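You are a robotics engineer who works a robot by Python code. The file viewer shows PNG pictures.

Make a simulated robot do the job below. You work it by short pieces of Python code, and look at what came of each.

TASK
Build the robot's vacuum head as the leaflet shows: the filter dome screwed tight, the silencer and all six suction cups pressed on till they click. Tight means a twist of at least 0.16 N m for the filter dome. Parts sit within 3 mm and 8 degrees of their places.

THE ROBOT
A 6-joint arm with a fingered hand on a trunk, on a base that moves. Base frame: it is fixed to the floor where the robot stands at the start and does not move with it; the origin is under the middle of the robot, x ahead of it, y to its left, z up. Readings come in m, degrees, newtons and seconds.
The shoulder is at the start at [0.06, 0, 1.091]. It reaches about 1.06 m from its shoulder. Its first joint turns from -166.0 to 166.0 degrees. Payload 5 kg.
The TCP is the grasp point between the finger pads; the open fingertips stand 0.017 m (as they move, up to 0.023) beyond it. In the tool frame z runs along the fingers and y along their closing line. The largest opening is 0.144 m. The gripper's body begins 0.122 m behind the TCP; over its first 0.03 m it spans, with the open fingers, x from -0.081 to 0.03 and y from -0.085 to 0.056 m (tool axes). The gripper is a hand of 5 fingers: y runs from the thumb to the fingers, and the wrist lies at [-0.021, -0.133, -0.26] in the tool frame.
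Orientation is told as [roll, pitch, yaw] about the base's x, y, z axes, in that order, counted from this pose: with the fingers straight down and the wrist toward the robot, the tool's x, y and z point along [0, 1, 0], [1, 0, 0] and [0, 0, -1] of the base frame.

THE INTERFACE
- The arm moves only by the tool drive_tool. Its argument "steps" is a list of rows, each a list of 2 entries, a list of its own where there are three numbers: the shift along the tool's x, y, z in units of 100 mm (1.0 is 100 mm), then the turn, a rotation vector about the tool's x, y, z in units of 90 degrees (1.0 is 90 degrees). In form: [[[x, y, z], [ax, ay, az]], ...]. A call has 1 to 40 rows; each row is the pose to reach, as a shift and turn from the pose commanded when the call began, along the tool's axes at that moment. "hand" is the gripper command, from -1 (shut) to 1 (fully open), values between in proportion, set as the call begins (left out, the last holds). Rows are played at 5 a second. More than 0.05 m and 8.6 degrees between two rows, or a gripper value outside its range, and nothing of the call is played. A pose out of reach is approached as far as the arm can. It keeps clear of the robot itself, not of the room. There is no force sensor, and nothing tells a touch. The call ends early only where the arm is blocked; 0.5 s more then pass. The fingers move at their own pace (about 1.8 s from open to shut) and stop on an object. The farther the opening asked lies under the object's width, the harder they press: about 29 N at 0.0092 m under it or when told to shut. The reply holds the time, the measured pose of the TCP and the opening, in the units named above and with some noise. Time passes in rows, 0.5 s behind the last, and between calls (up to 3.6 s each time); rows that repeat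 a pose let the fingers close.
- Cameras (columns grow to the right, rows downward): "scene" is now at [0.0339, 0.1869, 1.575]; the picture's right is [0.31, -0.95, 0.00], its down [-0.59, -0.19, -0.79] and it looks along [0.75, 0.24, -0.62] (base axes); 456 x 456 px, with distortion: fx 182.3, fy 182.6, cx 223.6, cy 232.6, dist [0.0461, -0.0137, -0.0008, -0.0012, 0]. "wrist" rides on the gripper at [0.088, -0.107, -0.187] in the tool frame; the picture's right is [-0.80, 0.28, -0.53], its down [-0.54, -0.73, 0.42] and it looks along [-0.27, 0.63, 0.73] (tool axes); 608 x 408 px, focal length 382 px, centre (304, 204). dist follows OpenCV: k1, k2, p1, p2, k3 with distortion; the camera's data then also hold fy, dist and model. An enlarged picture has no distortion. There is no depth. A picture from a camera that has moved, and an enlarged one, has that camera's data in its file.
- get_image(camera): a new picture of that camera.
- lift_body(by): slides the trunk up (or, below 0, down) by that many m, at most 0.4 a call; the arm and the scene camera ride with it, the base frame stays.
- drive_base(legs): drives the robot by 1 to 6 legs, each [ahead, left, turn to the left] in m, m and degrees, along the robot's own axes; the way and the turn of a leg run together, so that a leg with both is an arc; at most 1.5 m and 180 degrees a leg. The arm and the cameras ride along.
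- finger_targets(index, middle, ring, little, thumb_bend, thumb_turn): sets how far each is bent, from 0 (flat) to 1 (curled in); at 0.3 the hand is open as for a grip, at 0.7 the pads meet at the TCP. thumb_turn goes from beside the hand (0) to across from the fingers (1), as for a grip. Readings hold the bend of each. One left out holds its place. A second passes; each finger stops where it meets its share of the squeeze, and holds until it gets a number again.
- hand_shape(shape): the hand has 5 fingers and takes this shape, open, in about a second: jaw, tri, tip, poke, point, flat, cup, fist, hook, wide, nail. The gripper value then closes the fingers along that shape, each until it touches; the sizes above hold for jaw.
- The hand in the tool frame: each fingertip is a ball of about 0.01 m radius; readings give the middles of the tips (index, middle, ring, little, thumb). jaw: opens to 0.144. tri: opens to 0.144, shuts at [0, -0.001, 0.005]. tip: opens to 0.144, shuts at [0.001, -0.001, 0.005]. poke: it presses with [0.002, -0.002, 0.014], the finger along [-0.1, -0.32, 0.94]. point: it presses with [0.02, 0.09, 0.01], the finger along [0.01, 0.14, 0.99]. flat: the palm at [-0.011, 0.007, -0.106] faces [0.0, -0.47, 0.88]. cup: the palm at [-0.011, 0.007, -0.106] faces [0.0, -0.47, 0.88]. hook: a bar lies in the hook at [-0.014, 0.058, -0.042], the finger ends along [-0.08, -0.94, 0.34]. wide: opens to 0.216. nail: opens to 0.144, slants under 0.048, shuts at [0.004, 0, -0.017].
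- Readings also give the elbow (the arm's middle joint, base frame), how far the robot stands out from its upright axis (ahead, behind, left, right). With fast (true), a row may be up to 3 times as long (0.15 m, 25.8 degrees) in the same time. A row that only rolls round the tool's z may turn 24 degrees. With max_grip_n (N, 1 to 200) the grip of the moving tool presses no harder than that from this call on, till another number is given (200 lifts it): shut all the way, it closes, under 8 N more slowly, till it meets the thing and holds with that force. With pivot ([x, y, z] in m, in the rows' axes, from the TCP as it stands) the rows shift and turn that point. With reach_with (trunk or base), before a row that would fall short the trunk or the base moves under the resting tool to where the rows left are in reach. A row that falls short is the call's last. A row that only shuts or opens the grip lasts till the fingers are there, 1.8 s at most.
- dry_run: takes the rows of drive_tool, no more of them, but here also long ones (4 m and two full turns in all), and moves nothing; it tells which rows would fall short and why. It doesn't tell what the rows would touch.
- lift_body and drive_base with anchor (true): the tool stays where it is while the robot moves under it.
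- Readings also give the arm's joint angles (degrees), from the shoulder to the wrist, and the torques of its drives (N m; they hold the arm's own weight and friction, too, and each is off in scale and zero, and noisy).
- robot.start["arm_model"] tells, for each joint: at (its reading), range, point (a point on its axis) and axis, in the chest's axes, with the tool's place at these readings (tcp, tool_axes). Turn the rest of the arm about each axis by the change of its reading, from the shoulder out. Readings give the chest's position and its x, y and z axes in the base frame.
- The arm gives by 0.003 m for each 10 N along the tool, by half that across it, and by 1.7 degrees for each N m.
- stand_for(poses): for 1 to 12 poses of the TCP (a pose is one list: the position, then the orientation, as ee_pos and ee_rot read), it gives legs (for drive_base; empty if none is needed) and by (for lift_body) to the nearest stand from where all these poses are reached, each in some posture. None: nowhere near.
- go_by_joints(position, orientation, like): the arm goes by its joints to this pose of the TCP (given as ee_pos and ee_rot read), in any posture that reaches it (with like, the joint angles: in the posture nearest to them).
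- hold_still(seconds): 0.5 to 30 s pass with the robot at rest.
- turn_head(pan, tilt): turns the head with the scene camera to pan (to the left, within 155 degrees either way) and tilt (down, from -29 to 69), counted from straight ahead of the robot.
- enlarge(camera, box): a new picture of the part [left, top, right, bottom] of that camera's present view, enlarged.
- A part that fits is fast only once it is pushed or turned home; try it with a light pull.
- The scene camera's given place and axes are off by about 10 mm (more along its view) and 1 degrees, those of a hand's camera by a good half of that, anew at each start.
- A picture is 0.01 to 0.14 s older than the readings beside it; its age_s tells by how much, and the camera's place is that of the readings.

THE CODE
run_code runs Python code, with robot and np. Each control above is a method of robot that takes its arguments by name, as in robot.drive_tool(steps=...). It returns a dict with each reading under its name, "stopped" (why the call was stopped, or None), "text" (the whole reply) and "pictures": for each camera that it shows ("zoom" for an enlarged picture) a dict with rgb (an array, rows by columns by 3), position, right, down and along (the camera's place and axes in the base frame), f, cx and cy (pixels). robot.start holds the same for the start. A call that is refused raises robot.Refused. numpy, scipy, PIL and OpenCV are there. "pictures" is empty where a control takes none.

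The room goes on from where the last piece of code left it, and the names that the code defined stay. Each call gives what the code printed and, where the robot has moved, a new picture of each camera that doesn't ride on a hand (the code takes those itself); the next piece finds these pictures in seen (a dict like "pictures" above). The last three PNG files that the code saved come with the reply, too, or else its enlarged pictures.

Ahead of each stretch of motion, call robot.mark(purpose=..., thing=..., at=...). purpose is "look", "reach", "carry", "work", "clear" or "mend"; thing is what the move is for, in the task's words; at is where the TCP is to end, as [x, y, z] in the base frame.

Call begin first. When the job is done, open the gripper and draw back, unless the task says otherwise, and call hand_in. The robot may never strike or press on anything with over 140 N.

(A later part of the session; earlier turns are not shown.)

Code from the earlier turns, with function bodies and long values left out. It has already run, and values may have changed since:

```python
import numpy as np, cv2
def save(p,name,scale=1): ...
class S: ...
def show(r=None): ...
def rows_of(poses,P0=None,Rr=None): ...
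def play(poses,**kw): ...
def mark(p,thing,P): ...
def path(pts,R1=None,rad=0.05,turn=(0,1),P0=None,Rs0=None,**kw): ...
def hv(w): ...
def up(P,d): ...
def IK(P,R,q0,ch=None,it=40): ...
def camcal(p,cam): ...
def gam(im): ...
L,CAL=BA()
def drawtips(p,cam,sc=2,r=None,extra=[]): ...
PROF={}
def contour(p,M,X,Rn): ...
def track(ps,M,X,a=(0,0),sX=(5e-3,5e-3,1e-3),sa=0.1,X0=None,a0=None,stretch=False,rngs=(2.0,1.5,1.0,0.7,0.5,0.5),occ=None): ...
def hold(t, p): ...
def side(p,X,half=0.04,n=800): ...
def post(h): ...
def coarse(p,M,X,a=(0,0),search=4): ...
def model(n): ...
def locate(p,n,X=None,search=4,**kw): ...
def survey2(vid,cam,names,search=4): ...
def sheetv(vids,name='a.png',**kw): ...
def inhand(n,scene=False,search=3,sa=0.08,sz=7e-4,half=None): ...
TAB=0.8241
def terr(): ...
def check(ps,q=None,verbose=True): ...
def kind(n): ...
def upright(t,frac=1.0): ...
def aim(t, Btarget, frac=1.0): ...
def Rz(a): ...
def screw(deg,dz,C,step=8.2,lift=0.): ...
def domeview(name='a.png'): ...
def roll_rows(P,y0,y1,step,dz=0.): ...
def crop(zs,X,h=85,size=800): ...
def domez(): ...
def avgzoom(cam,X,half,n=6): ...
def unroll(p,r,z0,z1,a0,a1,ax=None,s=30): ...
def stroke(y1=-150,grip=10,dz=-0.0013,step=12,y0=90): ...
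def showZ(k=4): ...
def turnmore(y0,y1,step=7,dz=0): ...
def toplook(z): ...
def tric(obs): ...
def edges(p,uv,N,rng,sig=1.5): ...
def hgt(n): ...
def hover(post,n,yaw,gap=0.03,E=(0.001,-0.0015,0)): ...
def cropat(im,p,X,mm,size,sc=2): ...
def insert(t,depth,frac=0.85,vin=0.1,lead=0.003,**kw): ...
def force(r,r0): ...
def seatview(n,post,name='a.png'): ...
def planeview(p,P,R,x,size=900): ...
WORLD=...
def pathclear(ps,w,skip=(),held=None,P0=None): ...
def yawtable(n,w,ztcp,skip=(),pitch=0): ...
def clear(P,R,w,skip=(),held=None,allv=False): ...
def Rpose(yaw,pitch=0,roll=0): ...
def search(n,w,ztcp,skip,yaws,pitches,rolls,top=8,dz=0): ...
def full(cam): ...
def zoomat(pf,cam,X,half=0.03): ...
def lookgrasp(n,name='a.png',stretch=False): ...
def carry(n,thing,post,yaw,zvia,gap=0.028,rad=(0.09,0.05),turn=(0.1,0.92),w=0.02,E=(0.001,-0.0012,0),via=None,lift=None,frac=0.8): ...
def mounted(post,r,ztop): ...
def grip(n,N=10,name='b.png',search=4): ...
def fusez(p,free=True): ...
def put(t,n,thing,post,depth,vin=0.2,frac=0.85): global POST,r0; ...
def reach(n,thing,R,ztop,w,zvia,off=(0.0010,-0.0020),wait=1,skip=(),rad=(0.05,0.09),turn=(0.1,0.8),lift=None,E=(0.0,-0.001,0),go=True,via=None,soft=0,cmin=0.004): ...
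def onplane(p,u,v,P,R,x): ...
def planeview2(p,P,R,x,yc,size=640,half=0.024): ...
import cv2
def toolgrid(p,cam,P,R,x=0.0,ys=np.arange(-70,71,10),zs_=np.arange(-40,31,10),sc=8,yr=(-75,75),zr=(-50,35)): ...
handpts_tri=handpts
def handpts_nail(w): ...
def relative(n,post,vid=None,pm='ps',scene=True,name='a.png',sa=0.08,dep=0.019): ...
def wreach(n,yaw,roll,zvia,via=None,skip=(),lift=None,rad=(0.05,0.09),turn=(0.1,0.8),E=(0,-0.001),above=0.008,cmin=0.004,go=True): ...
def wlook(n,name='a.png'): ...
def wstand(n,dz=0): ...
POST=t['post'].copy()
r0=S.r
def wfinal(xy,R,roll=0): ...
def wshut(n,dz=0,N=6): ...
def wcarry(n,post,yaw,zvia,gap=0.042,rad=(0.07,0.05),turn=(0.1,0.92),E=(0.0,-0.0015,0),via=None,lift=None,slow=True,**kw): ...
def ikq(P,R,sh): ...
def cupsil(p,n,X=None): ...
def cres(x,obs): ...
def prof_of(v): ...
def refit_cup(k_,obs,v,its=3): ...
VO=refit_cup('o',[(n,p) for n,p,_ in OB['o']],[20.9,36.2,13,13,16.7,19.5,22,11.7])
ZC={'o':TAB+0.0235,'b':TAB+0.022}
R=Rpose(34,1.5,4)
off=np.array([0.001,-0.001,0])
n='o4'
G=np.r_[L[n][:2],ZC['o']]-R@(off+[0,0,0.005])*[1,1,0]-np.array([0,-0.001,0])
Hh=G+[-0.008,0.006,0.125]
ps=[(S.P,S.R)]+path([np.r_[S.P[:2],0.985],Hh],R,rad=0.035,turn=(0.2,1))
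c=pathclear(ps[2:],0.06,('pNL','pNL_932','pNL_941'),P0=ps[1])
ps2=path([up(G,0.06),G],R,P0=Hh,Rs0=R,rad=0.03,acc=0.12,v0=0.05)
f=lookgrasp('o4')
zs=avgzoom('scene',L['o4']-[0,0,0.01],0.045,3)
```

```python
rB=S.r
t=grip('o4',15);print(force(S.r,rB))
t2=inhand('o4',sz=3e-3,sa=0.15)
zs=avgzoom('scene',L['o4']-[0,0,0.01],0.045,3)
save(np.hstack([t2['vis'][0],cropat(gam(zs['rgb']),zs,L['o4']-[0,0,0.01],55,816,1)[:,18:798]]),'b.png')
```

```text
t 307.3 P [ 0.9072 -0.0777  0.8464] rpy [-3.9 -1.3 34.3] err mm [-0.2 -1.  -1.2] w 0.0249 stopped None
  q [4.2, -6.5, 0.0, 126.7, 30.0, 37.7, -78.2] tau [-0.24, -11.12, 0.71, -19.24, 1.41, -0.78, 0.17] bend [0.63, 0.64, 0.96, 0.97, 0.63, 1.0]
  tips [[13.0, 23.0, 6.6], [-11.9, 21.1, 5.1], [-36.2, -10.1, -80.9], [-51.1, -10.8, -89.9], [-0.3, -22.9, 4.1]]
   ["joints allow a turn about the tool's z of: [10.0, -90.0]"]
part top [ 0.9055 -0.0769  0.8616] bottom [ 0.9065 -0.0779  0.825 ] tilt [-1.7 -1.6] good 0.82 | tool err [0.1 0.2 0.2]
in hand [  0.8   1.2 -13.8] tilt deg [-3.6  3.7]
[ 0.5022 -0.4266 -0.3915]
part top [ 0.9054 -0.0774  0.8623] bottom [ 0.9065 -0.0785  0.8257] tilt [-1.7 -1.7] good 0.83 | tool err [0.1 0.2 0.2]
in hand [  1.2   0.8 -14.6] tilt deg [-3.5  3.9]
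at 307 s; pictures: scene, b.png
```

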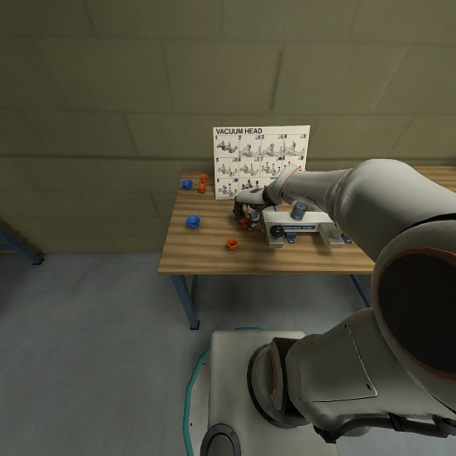

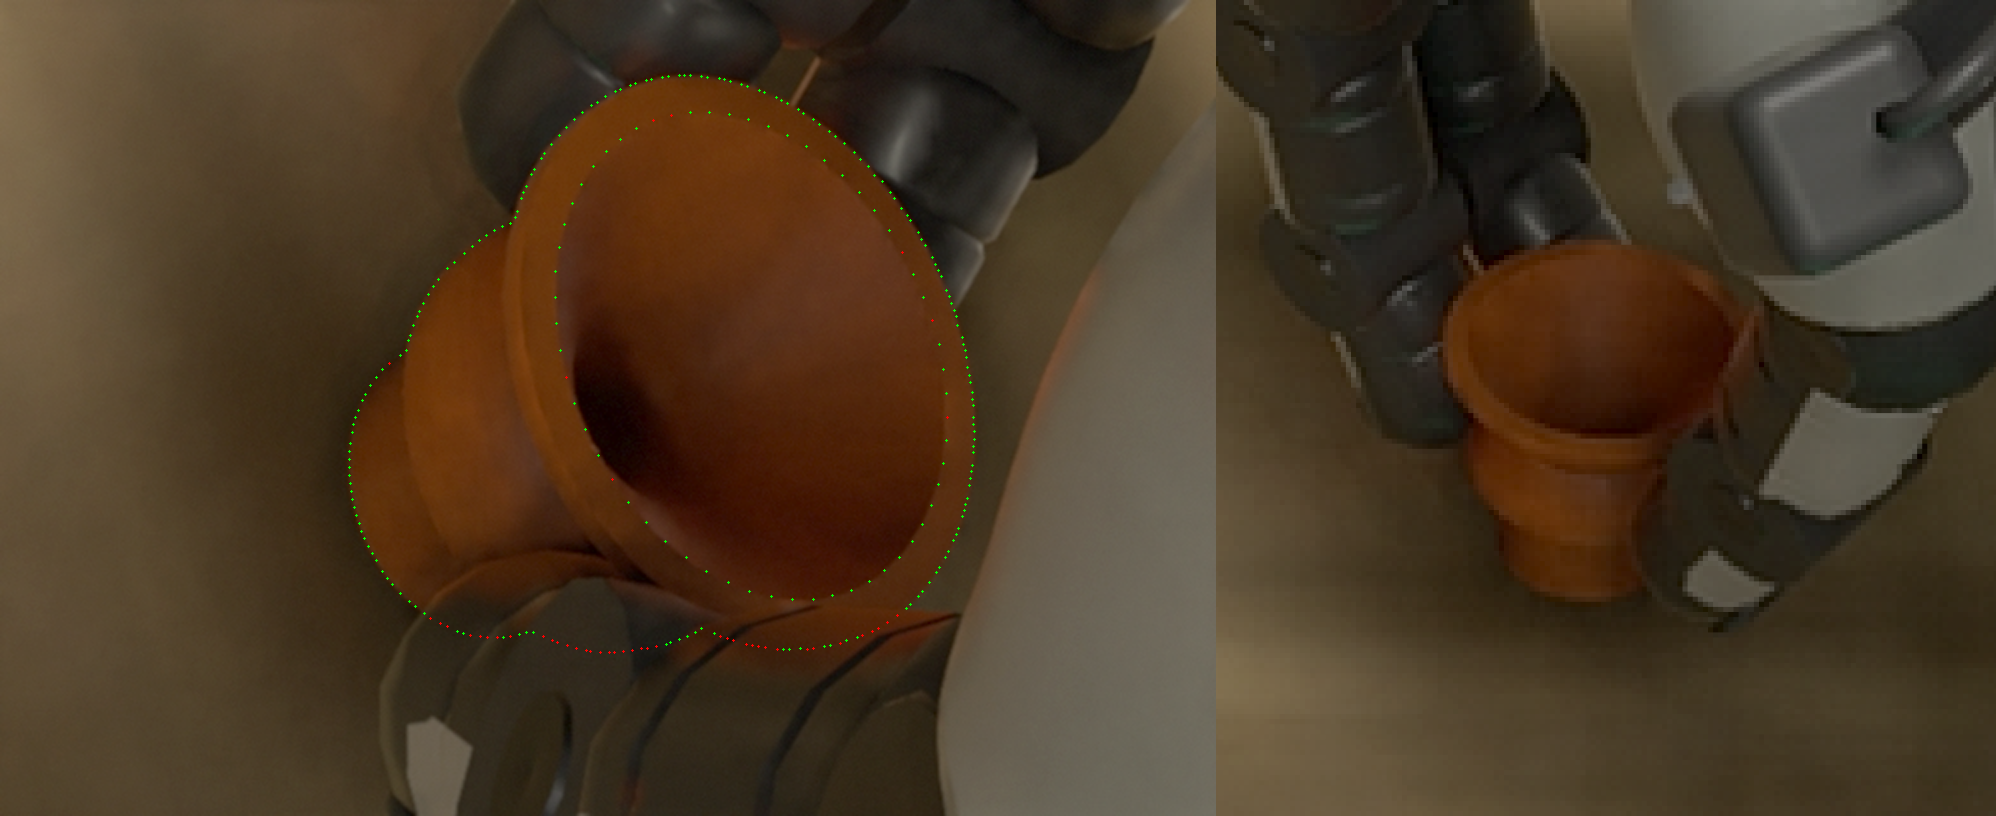

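```python
S.hX=np.array([0.001,0.001,-0.0142])
if carry('o4','orange suction cup','pFR',10,1.035,gap=0.03,via=[np.array([1.05,-0.05,1.035])],lift=1.0,rad=(0.05,0.04),turn=(0.2,0.9),w=0.025,E=(0,-0.0012,0),frac=1):
    t=relative('o4','pFR',pm='pw',dep=0.0115)
```

```text
rows 17 ik err 0.0000 min sv 0.051 max step [6. 6. 0. 8. 5. 7. 4.] end [ 47.  31.   0.  57.  11.  81. -88.] min j6 38 max j4 127
least clearance 17 mm to armL
t 311.9 P [1.3886 0.0033 1.0048] rpy [-3.7 -3.7 10.1] err mm [-1.  -2.4 -0.6] w 0.0236 stopped None
  q [47.5, 30.0, 0.0, 58.6, 11.4, 80.3, -87.9] tau [0.12, -22.43, 0.45, -19.94, 2.8, -0.57, 0.14] bend [0.63, 0.65, 1.0, 1.0, 0.64, 1.0]
  tips [[12.7, 22.3, 5.2], [-13.1, 21.4, 4.5], [-35.9, -6.3, -92.4], [-52.8, -7.8, -100.2], [-0.3, -20.9, 4.3]]
   ["joints allow a turn about the tool's z of: [140.0, -20.0]"]
part top [1.3888 0.0053 1.0197] bottom [1.3885 0.0049 0.9831] tilt [-0.7  0.4] good 0.83 | tool err [ 0.7 -1.3  0.2]
in hand [  0.5   2.2 -14. ] tilt deg [-4.3  4.4]
scene rel [-2.4  0.3 30.2]
wrist rel [-0.8  1.8 30.2] post seen off by [ 1.6 -1.1] good 0.55 => rel [-0.5  2.3 29.2]
at 312 s; pictures: scene, a.png
```

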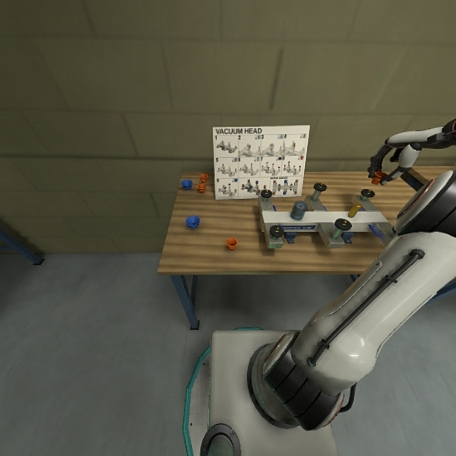

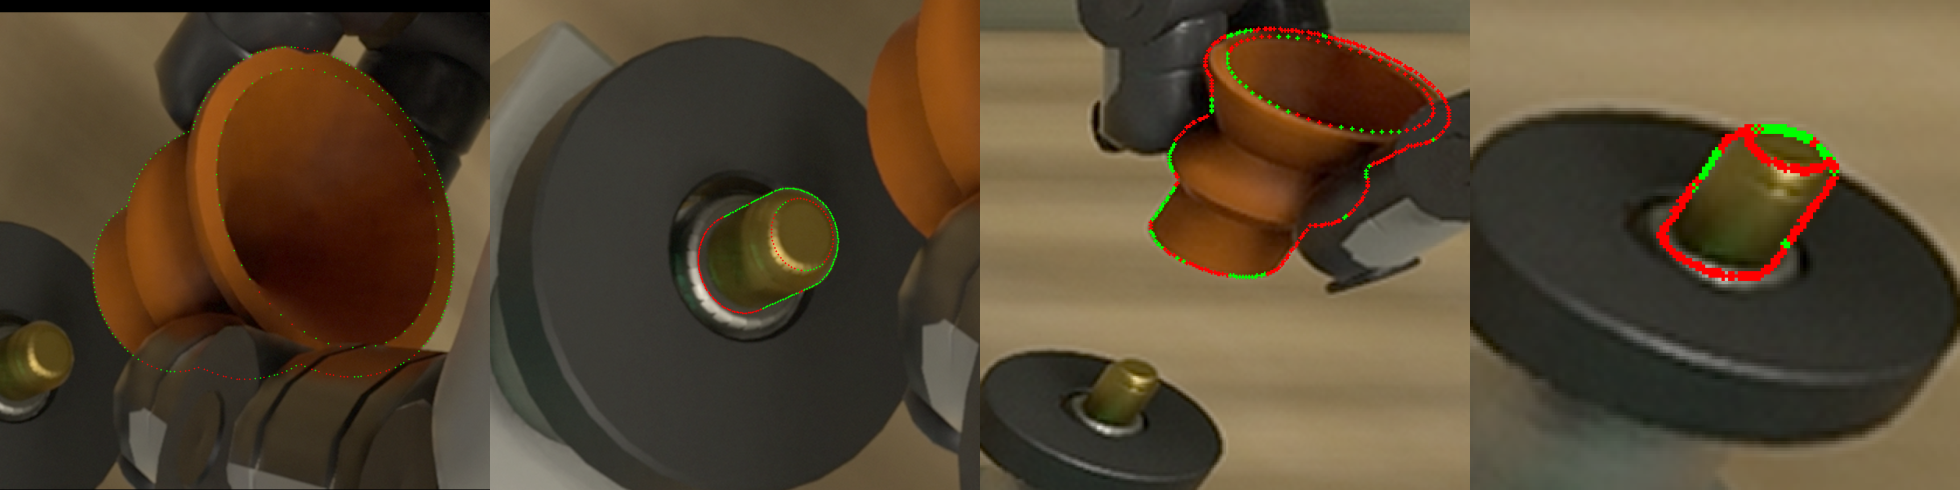

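```python
t=put(t,'o4','orange suction cup','pFR',0.008,vin=0.1,frac=1.0)
```

```text
t 313.5 P [1.3897 0.0014 0.9688] rpy [-4.1 -4.4  9.9] err mm [-0.4 -1.8  0.5] w 0.0236 stopped None
  q [47.9, 28.5, 0.0, 66.2, 16.1, 73.7, -90.3] tau [-1.21, -21.25, 0.75, -20.83, 2.64, -0.83, 0.06] bend [0.63, 0.65, 1.0, 1.0, 0.64, 1.0]
  tips [[12.7, 22.3, 5.2], [-13.1, 21.4, 4.5], [-35.9, -6.3, -92.4], [-52.8, -7.8, -100.2], [-0.3, -20.9, 4.3]]
   ["joints allow a turn about the tool's z of: [140.0, -30.0]"]
force [ 0.4283  2.2846 -1.38  ]
part top [1.3898 0.0033 0.9839] bottom [1.3886 0.003  0.9473] tilt [-0.6  1.9] good 0.86 | tool err [ 1.  -0.7  1.5]
in hand [  0.    2.2 -14. ] tilt deg [-6.   4.7]
bottom rel. to post top [-0.4  0.3 -6.6]
at 313 s; pictures: scene, a.png
```

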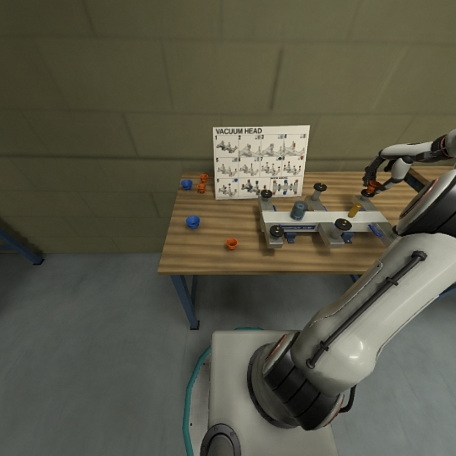

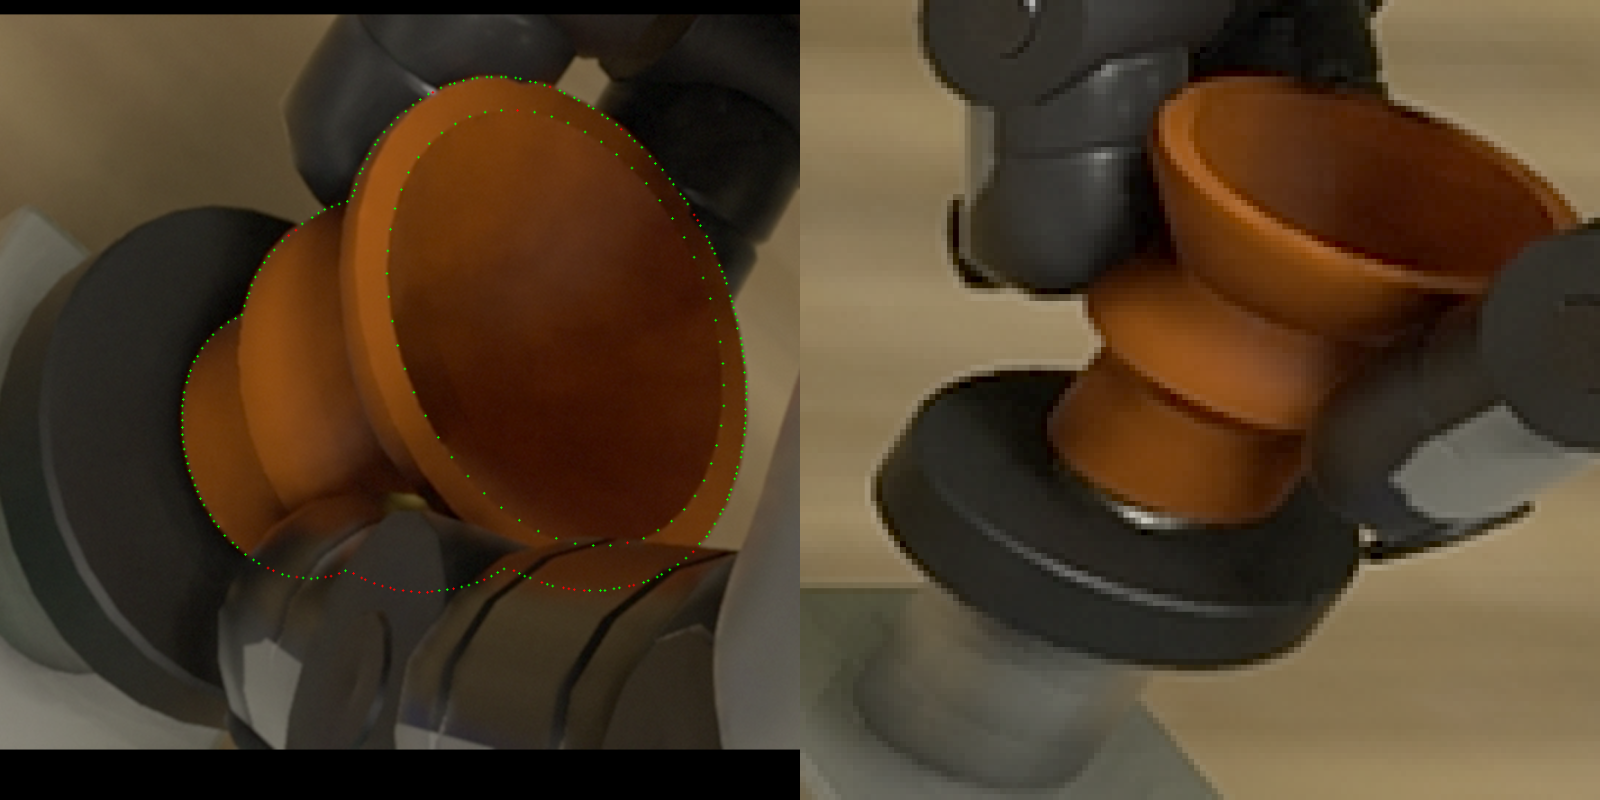

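```python
def scenecup(n,post,X0=None):
    zs=avgzoom('scene',L[post]+[0,0,0.005],0.05,4);X0=L[post]+[0,0,hgt(n)-0.012] if X0 is None else X0
    f=locate(zs,n,X0,search=4);return zs,f
def cupview(n,post,name='a.png',scene=True):
    t=inhand(n,sz=2e-3);print('bottom rel. to post top',np.round((t['B']-POST)*1000,1))
    zs=avgzoom('scene',L[post]+[0,0,0.005],0.05,4);t['zs']=zs
    save(np.hstack([cropat(t['vis'][0],t['z'],t['X']-[0,0,0.024],38,900),cropat(gam(zs['rgb']),zs,L[post]+[0,0,0.003],42,900,1)]),name);return t
def press(t,n,thing,post,over=0.008,dxy=(0,0),depth=0.008):
    global ZSEAT
    ZSEAT=S.P[2]-(0.012-depth);G=np.r_[S.P[:2]+dxy,ZSEAT-over];rr=S.r
    mark('work',thing,G);play(path([G],vmax=0.09,v0=0.09,v1=0.05));show();F=force(S.r,r0);print('force',F)
    t=cupview(n,post);t['F']=F;return t
zs0=t['zs']
tp=press(t,'o4','orange suction cup','pFR',dxy=np.array([-0.0007,-0.0002]))
```

```text
t 314.4 P [1.3895 0.0004 0.9638] rpy [-4.4 -4.7 10.1] err mm [ 0.2 -2.6  7.5] w 0.0241 stopped None
  q [47.8, 28.2, 0.0, 67.4, 17.1, 72.5, -90.7] tau [-1.5, -16.41, 0.6, -14.47, 1.27, -0.85, 0.0] bend [0.64, 0.65, 1.0, 1.0, 0.64, 1.0]
  tips [[12.7, 22.3, 5.2], [-12.8, 20.1, 3.8], [-35.9, -6.3, -92.4], [-52.8, -7.8, -100.2], [-0.4, -22.4, 4.5]]
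   ["joints allow a turn about the tool's z of: [150.0, -40.0]"]
force [  0.0873   1.6402 -10.4304]
part top [1.3879 0.0019 0.9804] bottom [1.3881 0.0021 0.9438] tilt [ 0.3 -0.3] good 0.86 | tool err [ 0.2 -1.1  9. ]
in hand [  0.5   1.7 -15.1] tilt deg [-3.9  4.5]
bottom rel. to post top [ -1.   -0.5 -10.2]
at 314 s; pictures: scene, a.png
```

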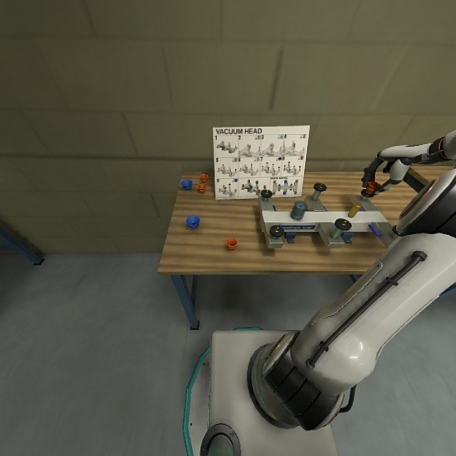

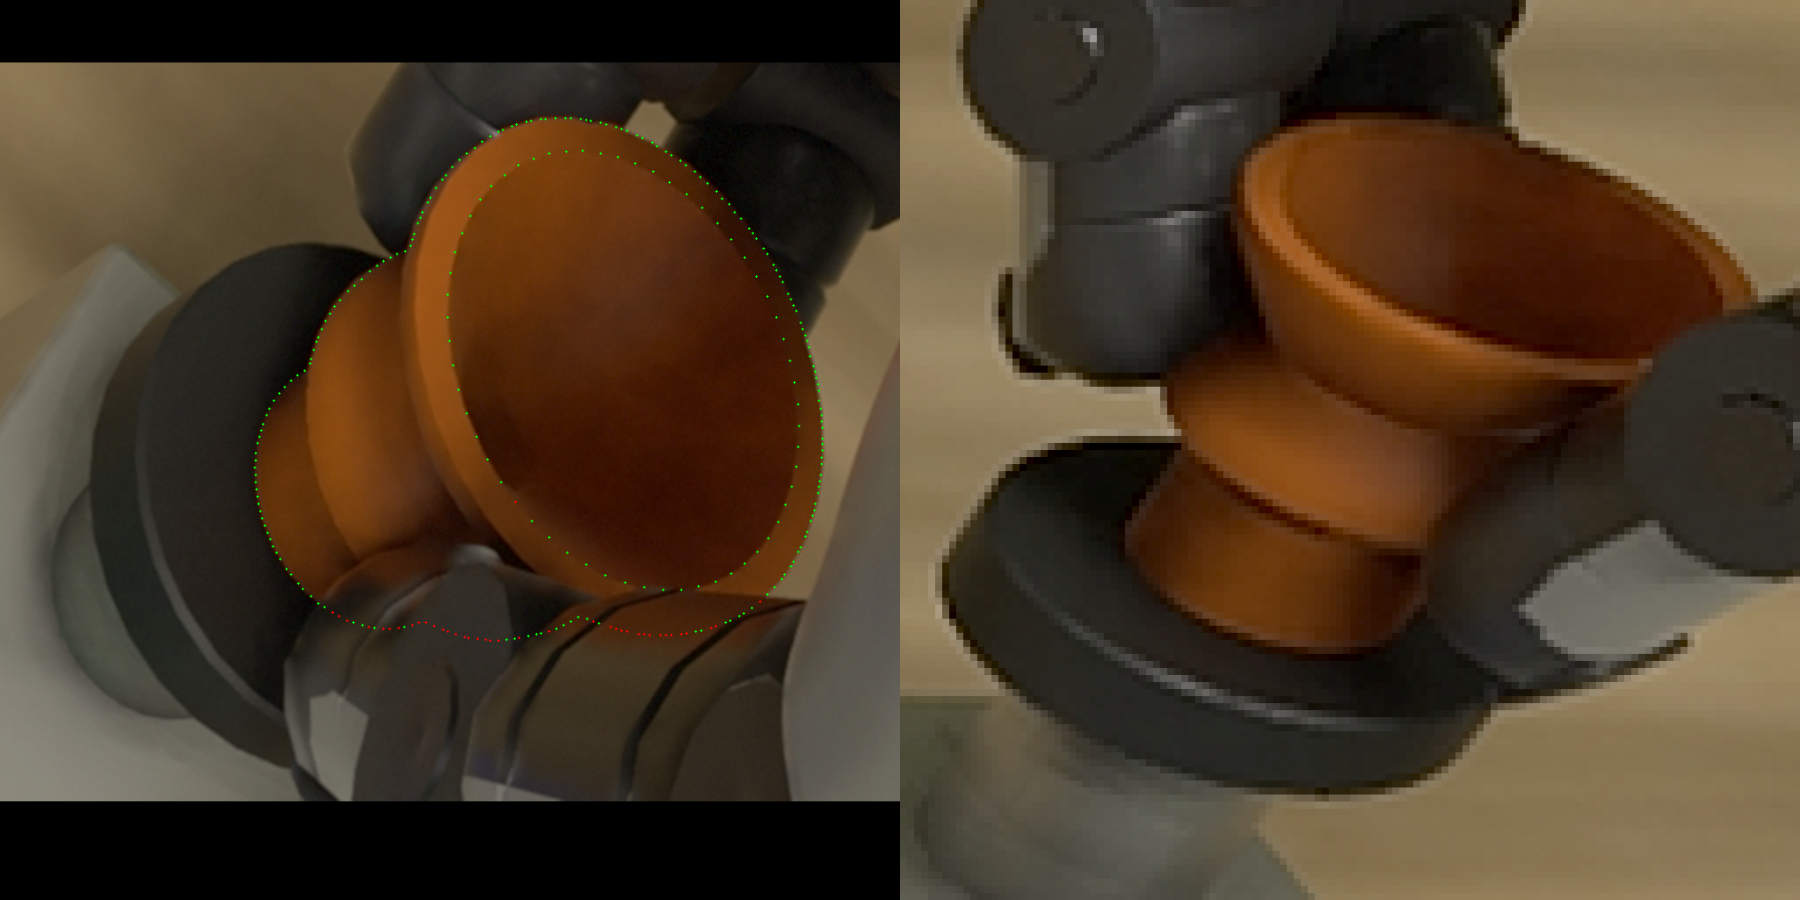

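```python
def pull(tp,n,thing,post,d=0.005,name='a.png'):
    G=np.r_[S.P[:2],ZSEAT+d]
    mark('work',thing,G);play(path([G],vmax=0.12,v0=0.12,v1=0.05));show();F=force(S.r,r0);print('force',F)
    t=inhand(n,sz=2e-3);zs=avgzoom('scene',L[post]+[0,0,0.005],0.05,4);t['zs']=zs;t['F']=F
    X0=L[post]+[0,0,hgt(n)-0.012]
    try:
        a=locate(tp['zs'],n,X0);b=locate(zs,n,a['X'],search=6);d_=L[post]-camcal(zs,'scene')[1];g=d_[:2]/d_[2];m=(b['X']-a['X'])[:2]
        print('scene: rose by %.1f mm, across %.1f; good %.2f %.2f'%(-1000*(m@g)/(g@g),1000*np.cross(np.r_[m,0],np.r_[g,0])[2]/np.linalg.norm(g),a['good'],b['good']),'| seat vs nominal %.1f'%(-1000*((a['X']-X0)[:2]@g)/(g@g)))
    except Exception as e: print(e)
    print('wrist: rose by %.1f'%(1000*(t['B'][2]-tp['B'][2])))
    A=[cropat(gam(q['zs']['rgb']),q['zs'],L[post]+[0,0,0.003],42,490,1) for q in (tp,t)]
    def wc(q):
        Xw=q['B']*[1,1,0]+[0,0,q['B'][2]];return cropat(cv2.resize(gam(q['z']['rgb']),None,fx=2,fy=2),q['z'],q['B'],30,490)
    save(np.hstack(A+[wc(tp),wc(t)]),name);return t
tq=pull(tp,'o4','orange suction cup','pFR')
```

```text
t 315.4 P [1.3887 0.0008 0.9666] rpy [-4.1 -4.3  9.9] err mm [-0.6 -2.2 -2.7] w 0.0229 stopped None
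  q [47.8, 28.4, 0.0, 66.6, 16.1, 73.5, -90.3] tau [-0.32, -24.95, 0.71, -22.85, 3.67, -0.67, 0.08] bend [0.63, 0.64, 1.0, 1.0, 0.64, 1.0]
  tips [[12.7, 22.3, 5.2], [-12.3, 21.2, 5.2], [-35.9, -6.3, -92.4], [-52.8, -7.8, -100.2], [0.3, -21.2, 4.4]]
   ["joints allow a turn about the tool's z of: [140.0, -30.0]"]
force [0.2412 1.5545 4.2829]
part top [1.3872 0.0016 0.9813] bottom [1.3875 0.0018 0.9447] tilt [ 0.4 -0.3] good 0.79 | tool err [-0.1 -1.6 -1.5]
in hand [  1.    1.6 -13.5] tilt deg [-3.6  4.1]
scene: rose by -0.0 mm, across -0.0; good 0.34 0.33 | seat vs nominal 1.0
wrist: rose by 0.9
at 315 s; pictures: scene, a.png
```

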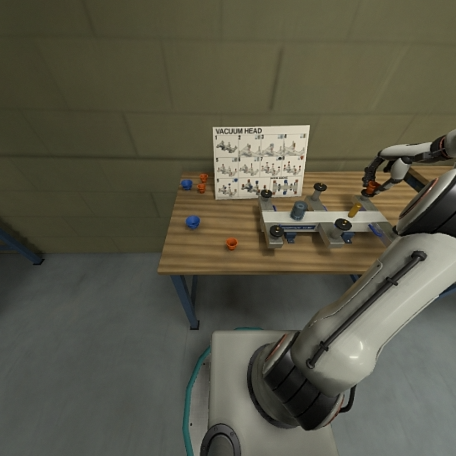

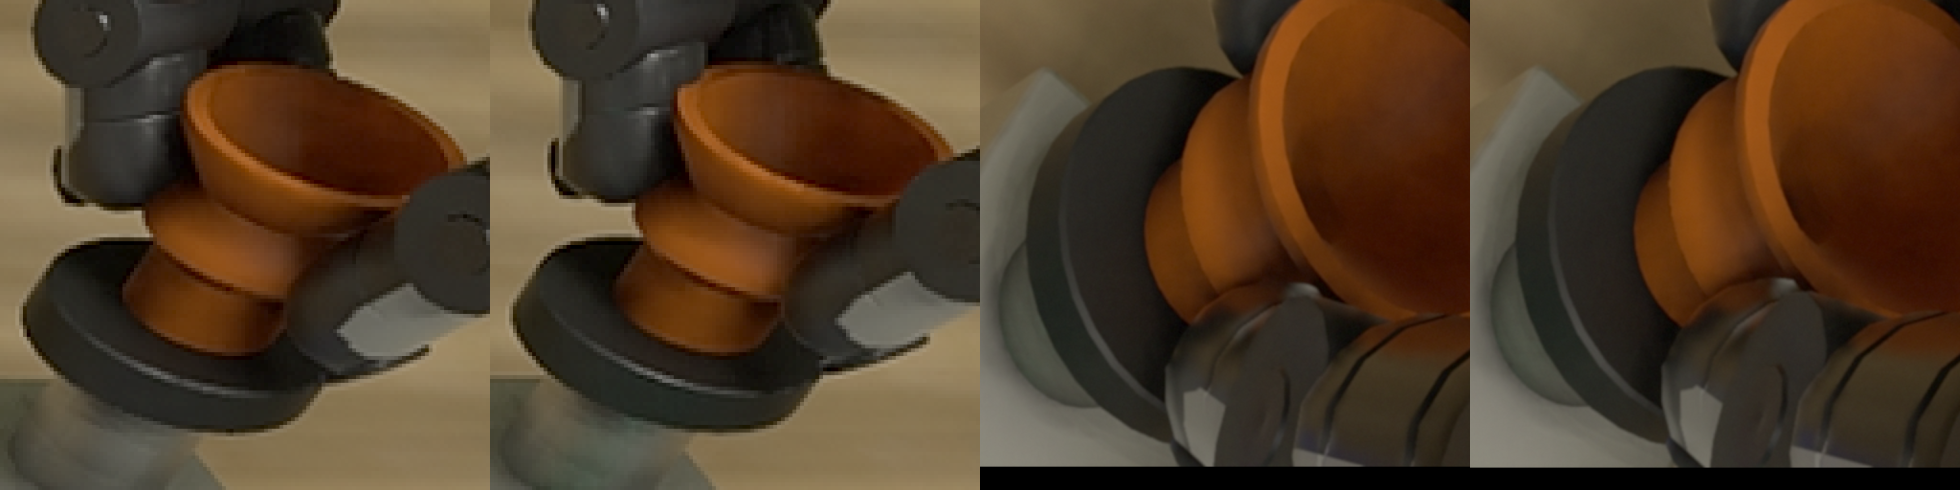

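```python
def cupon(post,n): return mounted(post,0.021 if n[0]=='o' else 0.029,L[post][2]+0.025)
def sk(post): return tuple(k for k in WORLD if k.startswith(post))
cupon('pFR','o')
if reach('o3','orange suction cup',Rpose(45,3,3),ZC['o'],0.056,0.96,off=(0.001,-0.0005),skip=sk('pFR'),lift=1.035,via=[np.array([1.2,-0.07,1.035]),np.array([0.97,-0.13,1.02])],rad=(0.04,0.07)):
    f=lookgrasp('o3')
```

```text
rows 20 ik err 0.0000 min sv 0.051 max step [6. 7. 0. 9. 5. 8. 4.] end [ -1. -22.   0. 140.  32.  43. -86.] min j6 43 max j4 140
least clearance 40 mm to pNL
t 321.5 P [ 0.8478 -0.183   0.8474] rpy [-3. -3. 45.] err mm [-0.2 -2.5 -0.2] w 0.0556 stopped None
  q [-1.0, -22.0, 0.0, 140.8, 32.8, 42.8, -86.1] tau [0.4, -5.86, 0.98, -19.05, 1.99, -0.42, 0.16] bend [0.54, 0.54, 0.95, 0.96, 0.55, 1.0]
  tips [[12.0, 38.5, 6.5], [-12.3, 39.2, 5.8], [-36.2, -10.3, -77.7], [-51.8, -12.2, -87.5], [-0.2, -38.2, 4.4]]
   ["joints allow a turn about the tool's z of: [10.0, -90.0]"]
o3 seen off by [-0.9 -0.9] good 0.92 st [0. 0.] in tool [  0.4  -0.  -12.8] corr [ 0.1 -0.6  0. ] tool err [-1.  -1.3  0.4]
at 322 s; pictures: scene, a.png
```

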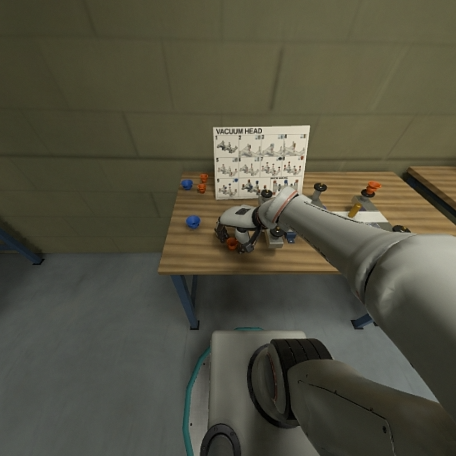

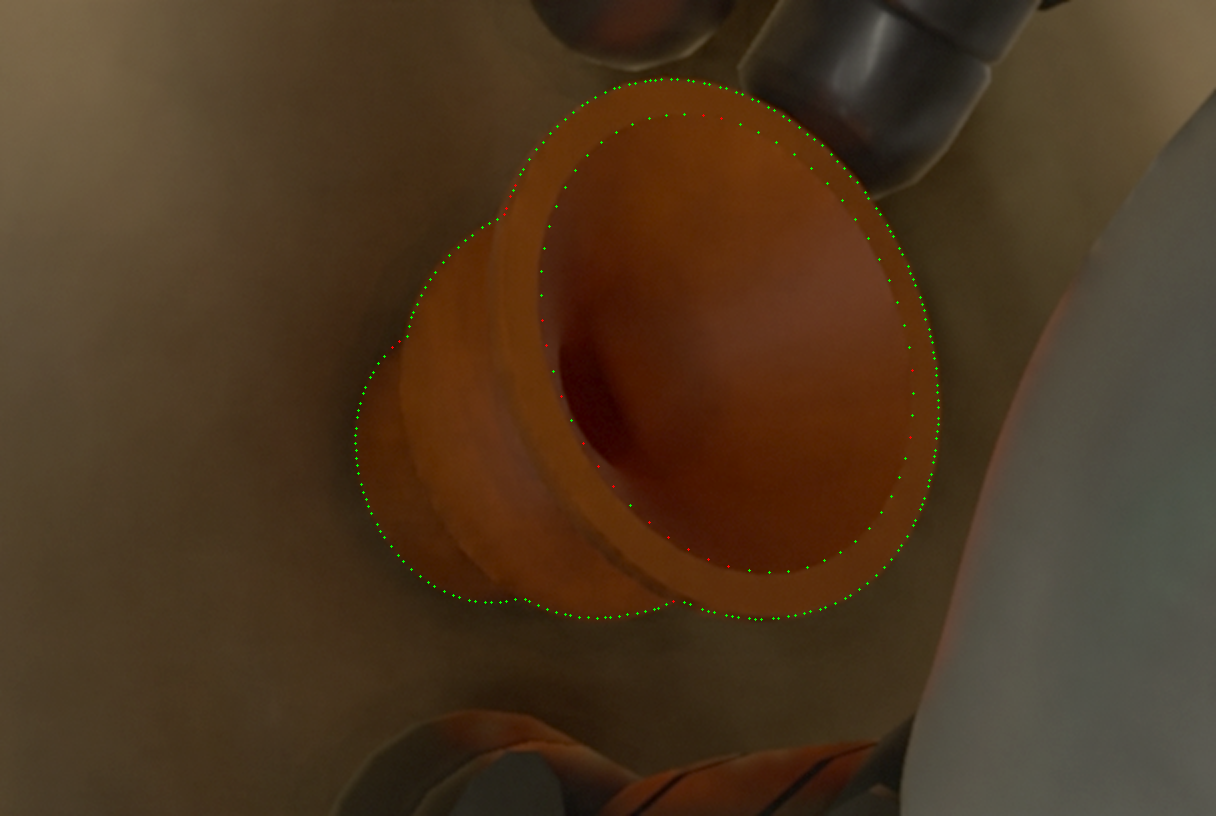

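```python
def check(ps,q=None,verbose=True):
    q=np.array(S.r['joint angles'] if q is None else q,float);qs=[q];worst=0;sv=9
    for P,R in ps:
        q,e,s=IK(P,R,q);qs.append(q);worst=max(worst,e);sv=min(sv,s)
    qs=np.array(qs)
    if verbose: print('rows',len(ps),'ik err %.4f'%worst,'min sv %.3f'%sv,'max step',np.round(np.abs(np.diff(qs,axis=0)).max(0)),'end',np.round(q),'min j2 %.0f min j6 %.0f j4 %.0f..%.0f'%(qs[:,1].min(),qs[:,5].min(),qs[:,3].min(),qs[:,3].max()))
    return worst<2e-4 and qs[:,1].min()>-28
t=grip('o3',15)
if t['good']>0.6 and 0.02<S.r['gripper_width']<0.03:
    if carry('o3','orange suction cup','pNR',15,1.035,gap=0.03,via=[np.array([0.96,-0.15,1.02]),np.array([1.19,-0.15,1.04])],lift=0.95,rad=(0.05,0.04),turn=(0.3,0.95),w=0.025,E=(0,-0.0012,0),frac=1):
        t=relative('o3','pNR',pm='pw',dep=0.0115)
```

```text
t 323.2 P [ 0.848  -0.183   0.8473] rpy [-2.9 -3.1 44.9] err mm [ 0.  -2.6 -0.3] w 0.0234 stopped None
  q [-1.0, -22.0, 0.0, 140.8, 32.8, 42.8, -86.1] tau [-0.26, -5.97, 0.46, -19.15, 2.01, -0.58, 0.12] bend [0.65, 0.65, 0.96, 0.98, 0.62, 1.0]
  tips [[12.6, 19.2, 6.0], [-13.4, 20.2, 5.1], [-36.0, -10.3, -82.3], [-51.8, -11.0, -90.6], [-1.4, -25.1, 3.2]]
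   ["joints allow a turn about the tool's z of: [10.0, -90.0]"]
part top [ 0.8475 -0.1835  0.8611] bottom [ 0.8481 -0.1837  0.8245] tilt [-0.4 -0.8] good 0.78 | tool err [-0.9 -1.3  0.4]
in hand [  0.2  -0.9 -13.2] tilt deg [-2.6  4. ]
rows 18 ik err 0.0000 min sv 0.053 max step [7. 4. 0. 5. 5. 8. 7.] end [  64.   13.    0.   83.   14.   92. -114.] min j2 -26 min j6 43 j4 82..141
least clearance 31 mm to pNR
t 328.0 P [ 1.3895 -0.1942  1.0048] rpy [-2.7 -3.8 15.1] err mm [ 0.4 -1.8 -1.6] w 0.0212 stopped None
  q [64.4, 12.1, 0.0, 83.4, 13.6, 91.5, -114.5] tau [-1.1, -17.06, 0.38, -19.6, 2.99, 0.32, 0.14] bend [0.64, 0.65, 1.0, 1.0, 0.63, 1.0]
  tips [[11.3, 19.3, 5.7], [-13.4, 20.2, 5.1], [-35.8, -5.1, -92.8], [-53.2, -8.7, -100.0], [0.3, -24.1, 4.0]]
   ["joints allow a turn about the tool's z of: [190.0, -40.0]"]
part top [ 1.3886 -0.1931  1.0198] bottom [ 1.3889 -0.1933  0.9832] tilt [-0.3 -0.4] good 0.78 | tool err [-0.1  0.7  0.4]
in hand [  0.2  -0.4 -13.1] tilt deg [-2.4  4.1]
scene rel [-3.4  0.8 30.2]
wrist rel [-0.2  2.2 30.2] post seen off by [0.3 0.1] good 0.62 => rel [ 0.2  3.1 28.5]
at 328 s; pictures: scene, b.png, a.png
```

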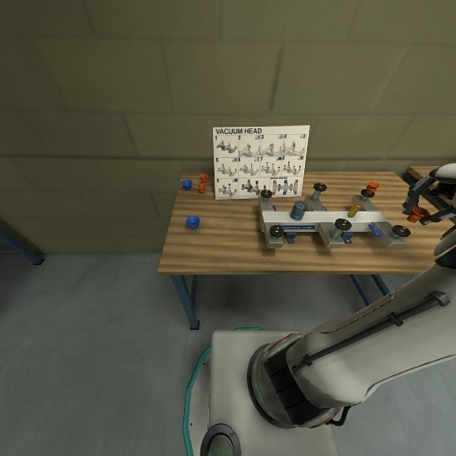

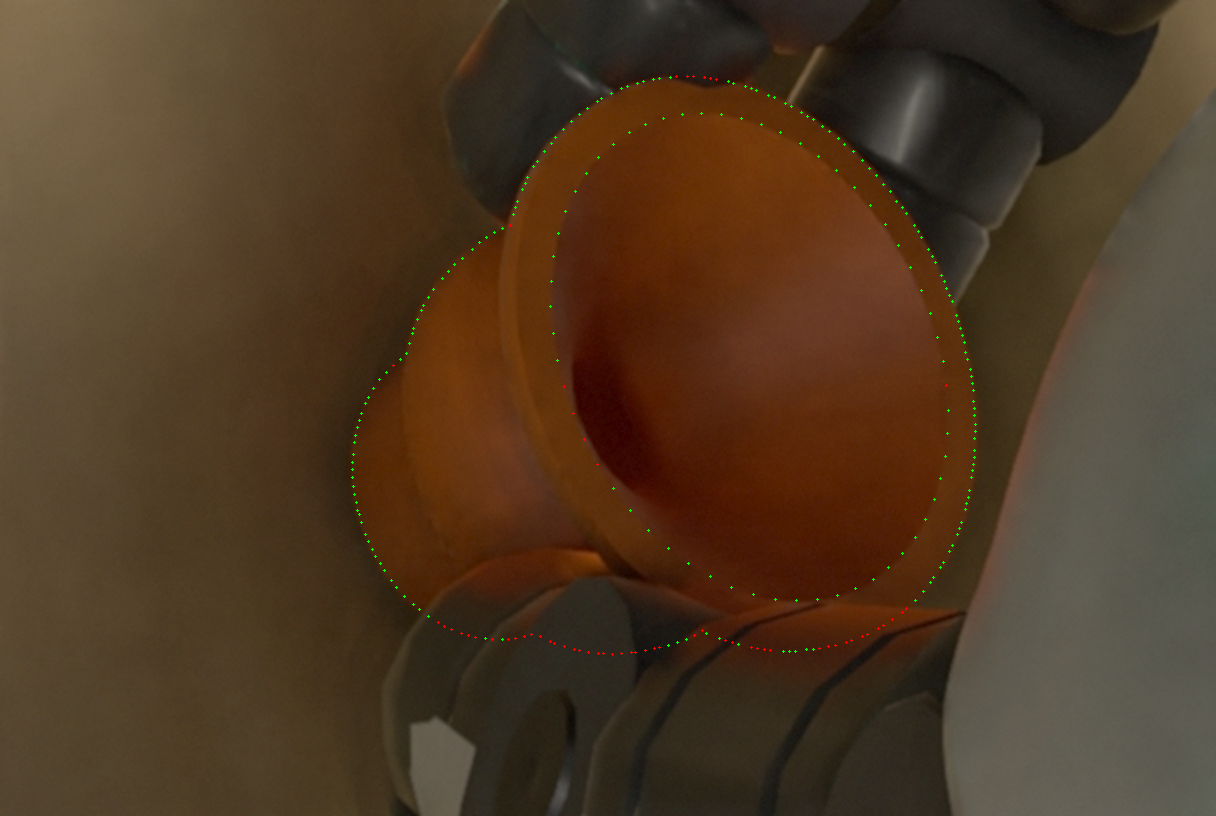

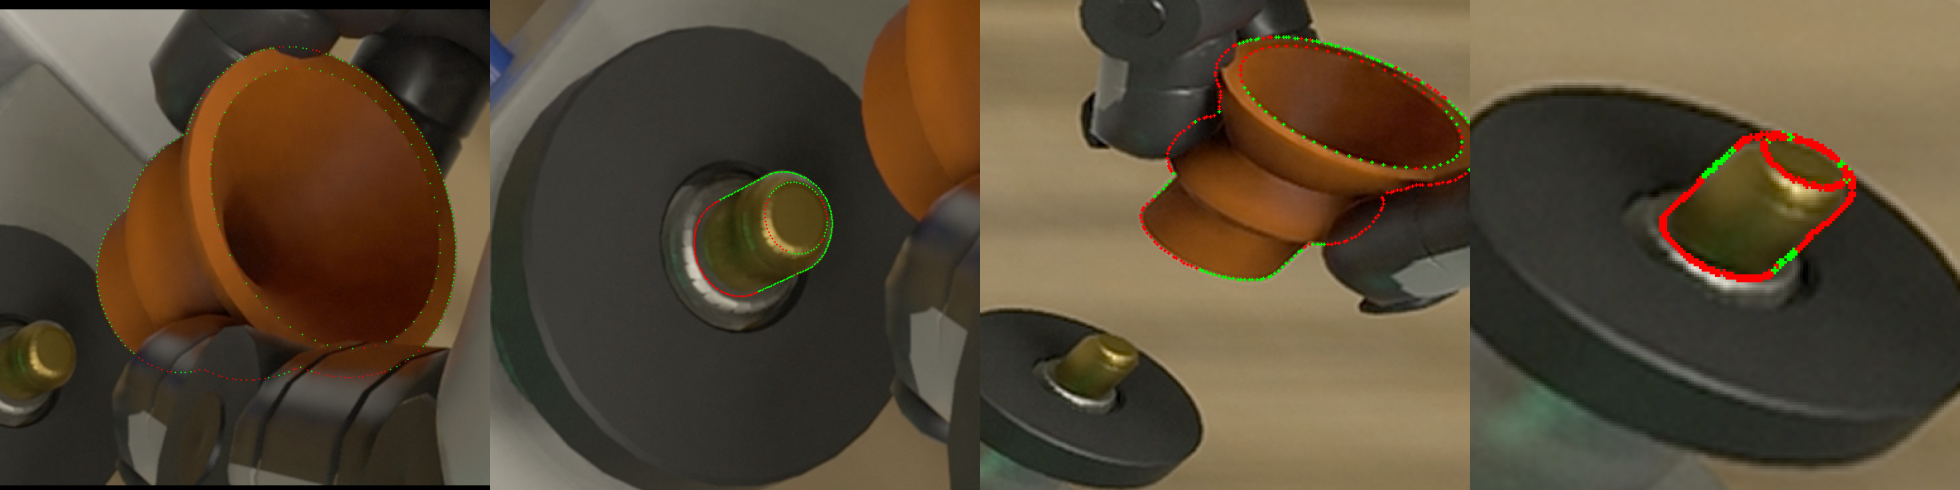

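```python
t['rel']=np.array([0.6,2.7,29.5])/1000;t['post']=t['B']-t['rel']
t=put(t,'o3','orange suction cup','pNR',0.008,vin=0.1,frac=1.0)
dep=(t['B']-POST)[2]
if t['F'][2]>-5 and dep<-0.005 and np.abs(np.degrees(t['a'])).max()<3:
    tp=press(t,'o3','orange suction cup','pNR');
    import shutil;shutil.copy('a.png','b.png')
    tq=pull(tp,'o3','orange suction cup','pNR',name='c.png')
```

```text
t 329.5 P [ 1.3881 -0.1974  0.9679] rpy [-2.5 -4.3 15. ] err mm [-0.6 -2.2 -1. ] w 0.0212 stopped None
  q [65.0, 12.3, 0.0, 88.5, 16.8, 87.1, -116.7] tau [-1.8, -16.91, 0.47, -19.53, 3.33, 0.62, 0.19] bend [0.65, 0.65, 1.0, 1.0, 0.63, 1.0]
  tips [[11.3, 19.3, 5.7], [-13.4, 20.2, 5.1], [-35.8, -5.1, -92.8], [-53.2, -8.7, -100.0], [0.3, -24.1, 4.0]]
   ["joints allow a turn about the tool's z of: [200.0, -50.0]"]
force [-0.958   1.0303 -0.0127]
part top [ 1.3891 -0.1975  0.9825] bottom [ 1.389  -0.1974  0.9459] tilt [0.1 0.1] good 0.81 | tool err [ 0.7 -0.6  0.5]
in hand [  0.2  -0.6 -13.2] tilt deg [-2.5  4.2]
bottom rel. to post top [ 0.7 -1.5 -7.8]
t 330.4 P [ 1.3885 -0.196   0.9652] rpy [-2.8 -4.5 15. ] err mm [-0.2 -0.8  8.3] w 0.022 stopped None
  q [65.0, 12.2, 0.0, 89.4, 17.6, 86.1, -117.1] tau [-1.57, -10.88, 0.46, -11.27, 0.54, -0.36, -0.01] bend [0.65, 0.66, 1.0, 1.0, 0.63, 1.0]
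  tips [[11.7, 18.0, 6.1], [-12.5, 19.2, 5.2], [-35.8, -5.1, -92.8], [-53.2, -8.7, -100.0], [0.3, -24.1, 4.0]]
   ["joints allow a turn about the tool's z of: [210.0, -50.0]"]
force [ -1.8275  -1.4646 -14.5889]
part top [ 1.3895 -0.1971  0.9801] bottom [ 1.3897 -0.197   0.9435] tilt [ 0.3 -0.3] good 0.81 | tool err [1.  0.1 8.9]
in hand [  0.   -0.7 -14.5] tilt deg [-2.4  4.4]
bottom rel. to post top [  1.4  -1.  -10.1]
t 331.3 P [ 1.3899 -0.1968  0.9667] rpy [-2.4 -4.2 15. ] err mm [ 1.1 -1.6 -3.2] w 0.0203 stopped None
  q [65.0, 12.3, 0.0, 88.8, 16.8, 86.9, -116.6] tau [-1.81, -18.5, 0.4, -22.11, 4.5, 0.86, 0.16] bend [0.65, 0.65, 1.0, 1.0, 0.63, 1.0]
  tips [[11.7, 18.0, 6.1], [-12.5, 19.2, 5.2], [-35.8, -5.1, -92.8], [-53.2, -8.7, -100.0], [0.3, -24.1, 4.0]]
   ["joints allow a turn about the tool's z of: [200.0, -50.0]"]
force [-0.2129  2.7917  4.4705]
part top [ 1.3888 -0.1976  0.9809] bottom [ 1.389  -0.1973  0.9443] tilt [ 0.5 -0.2] good 0.76 | tool err [ 0.5 -0.5 -1.8]
in hand [  0.4  -0.8 -13. ] tilt deg [-2.1  3.7]
scene: rose by -0.0 mm, across -0.1; good 0.37 0.31 | seat vs nominal 1.0
wrist: rose by 0.8
at 331 s; pictures: scene, a.png, b.png, c.png
```

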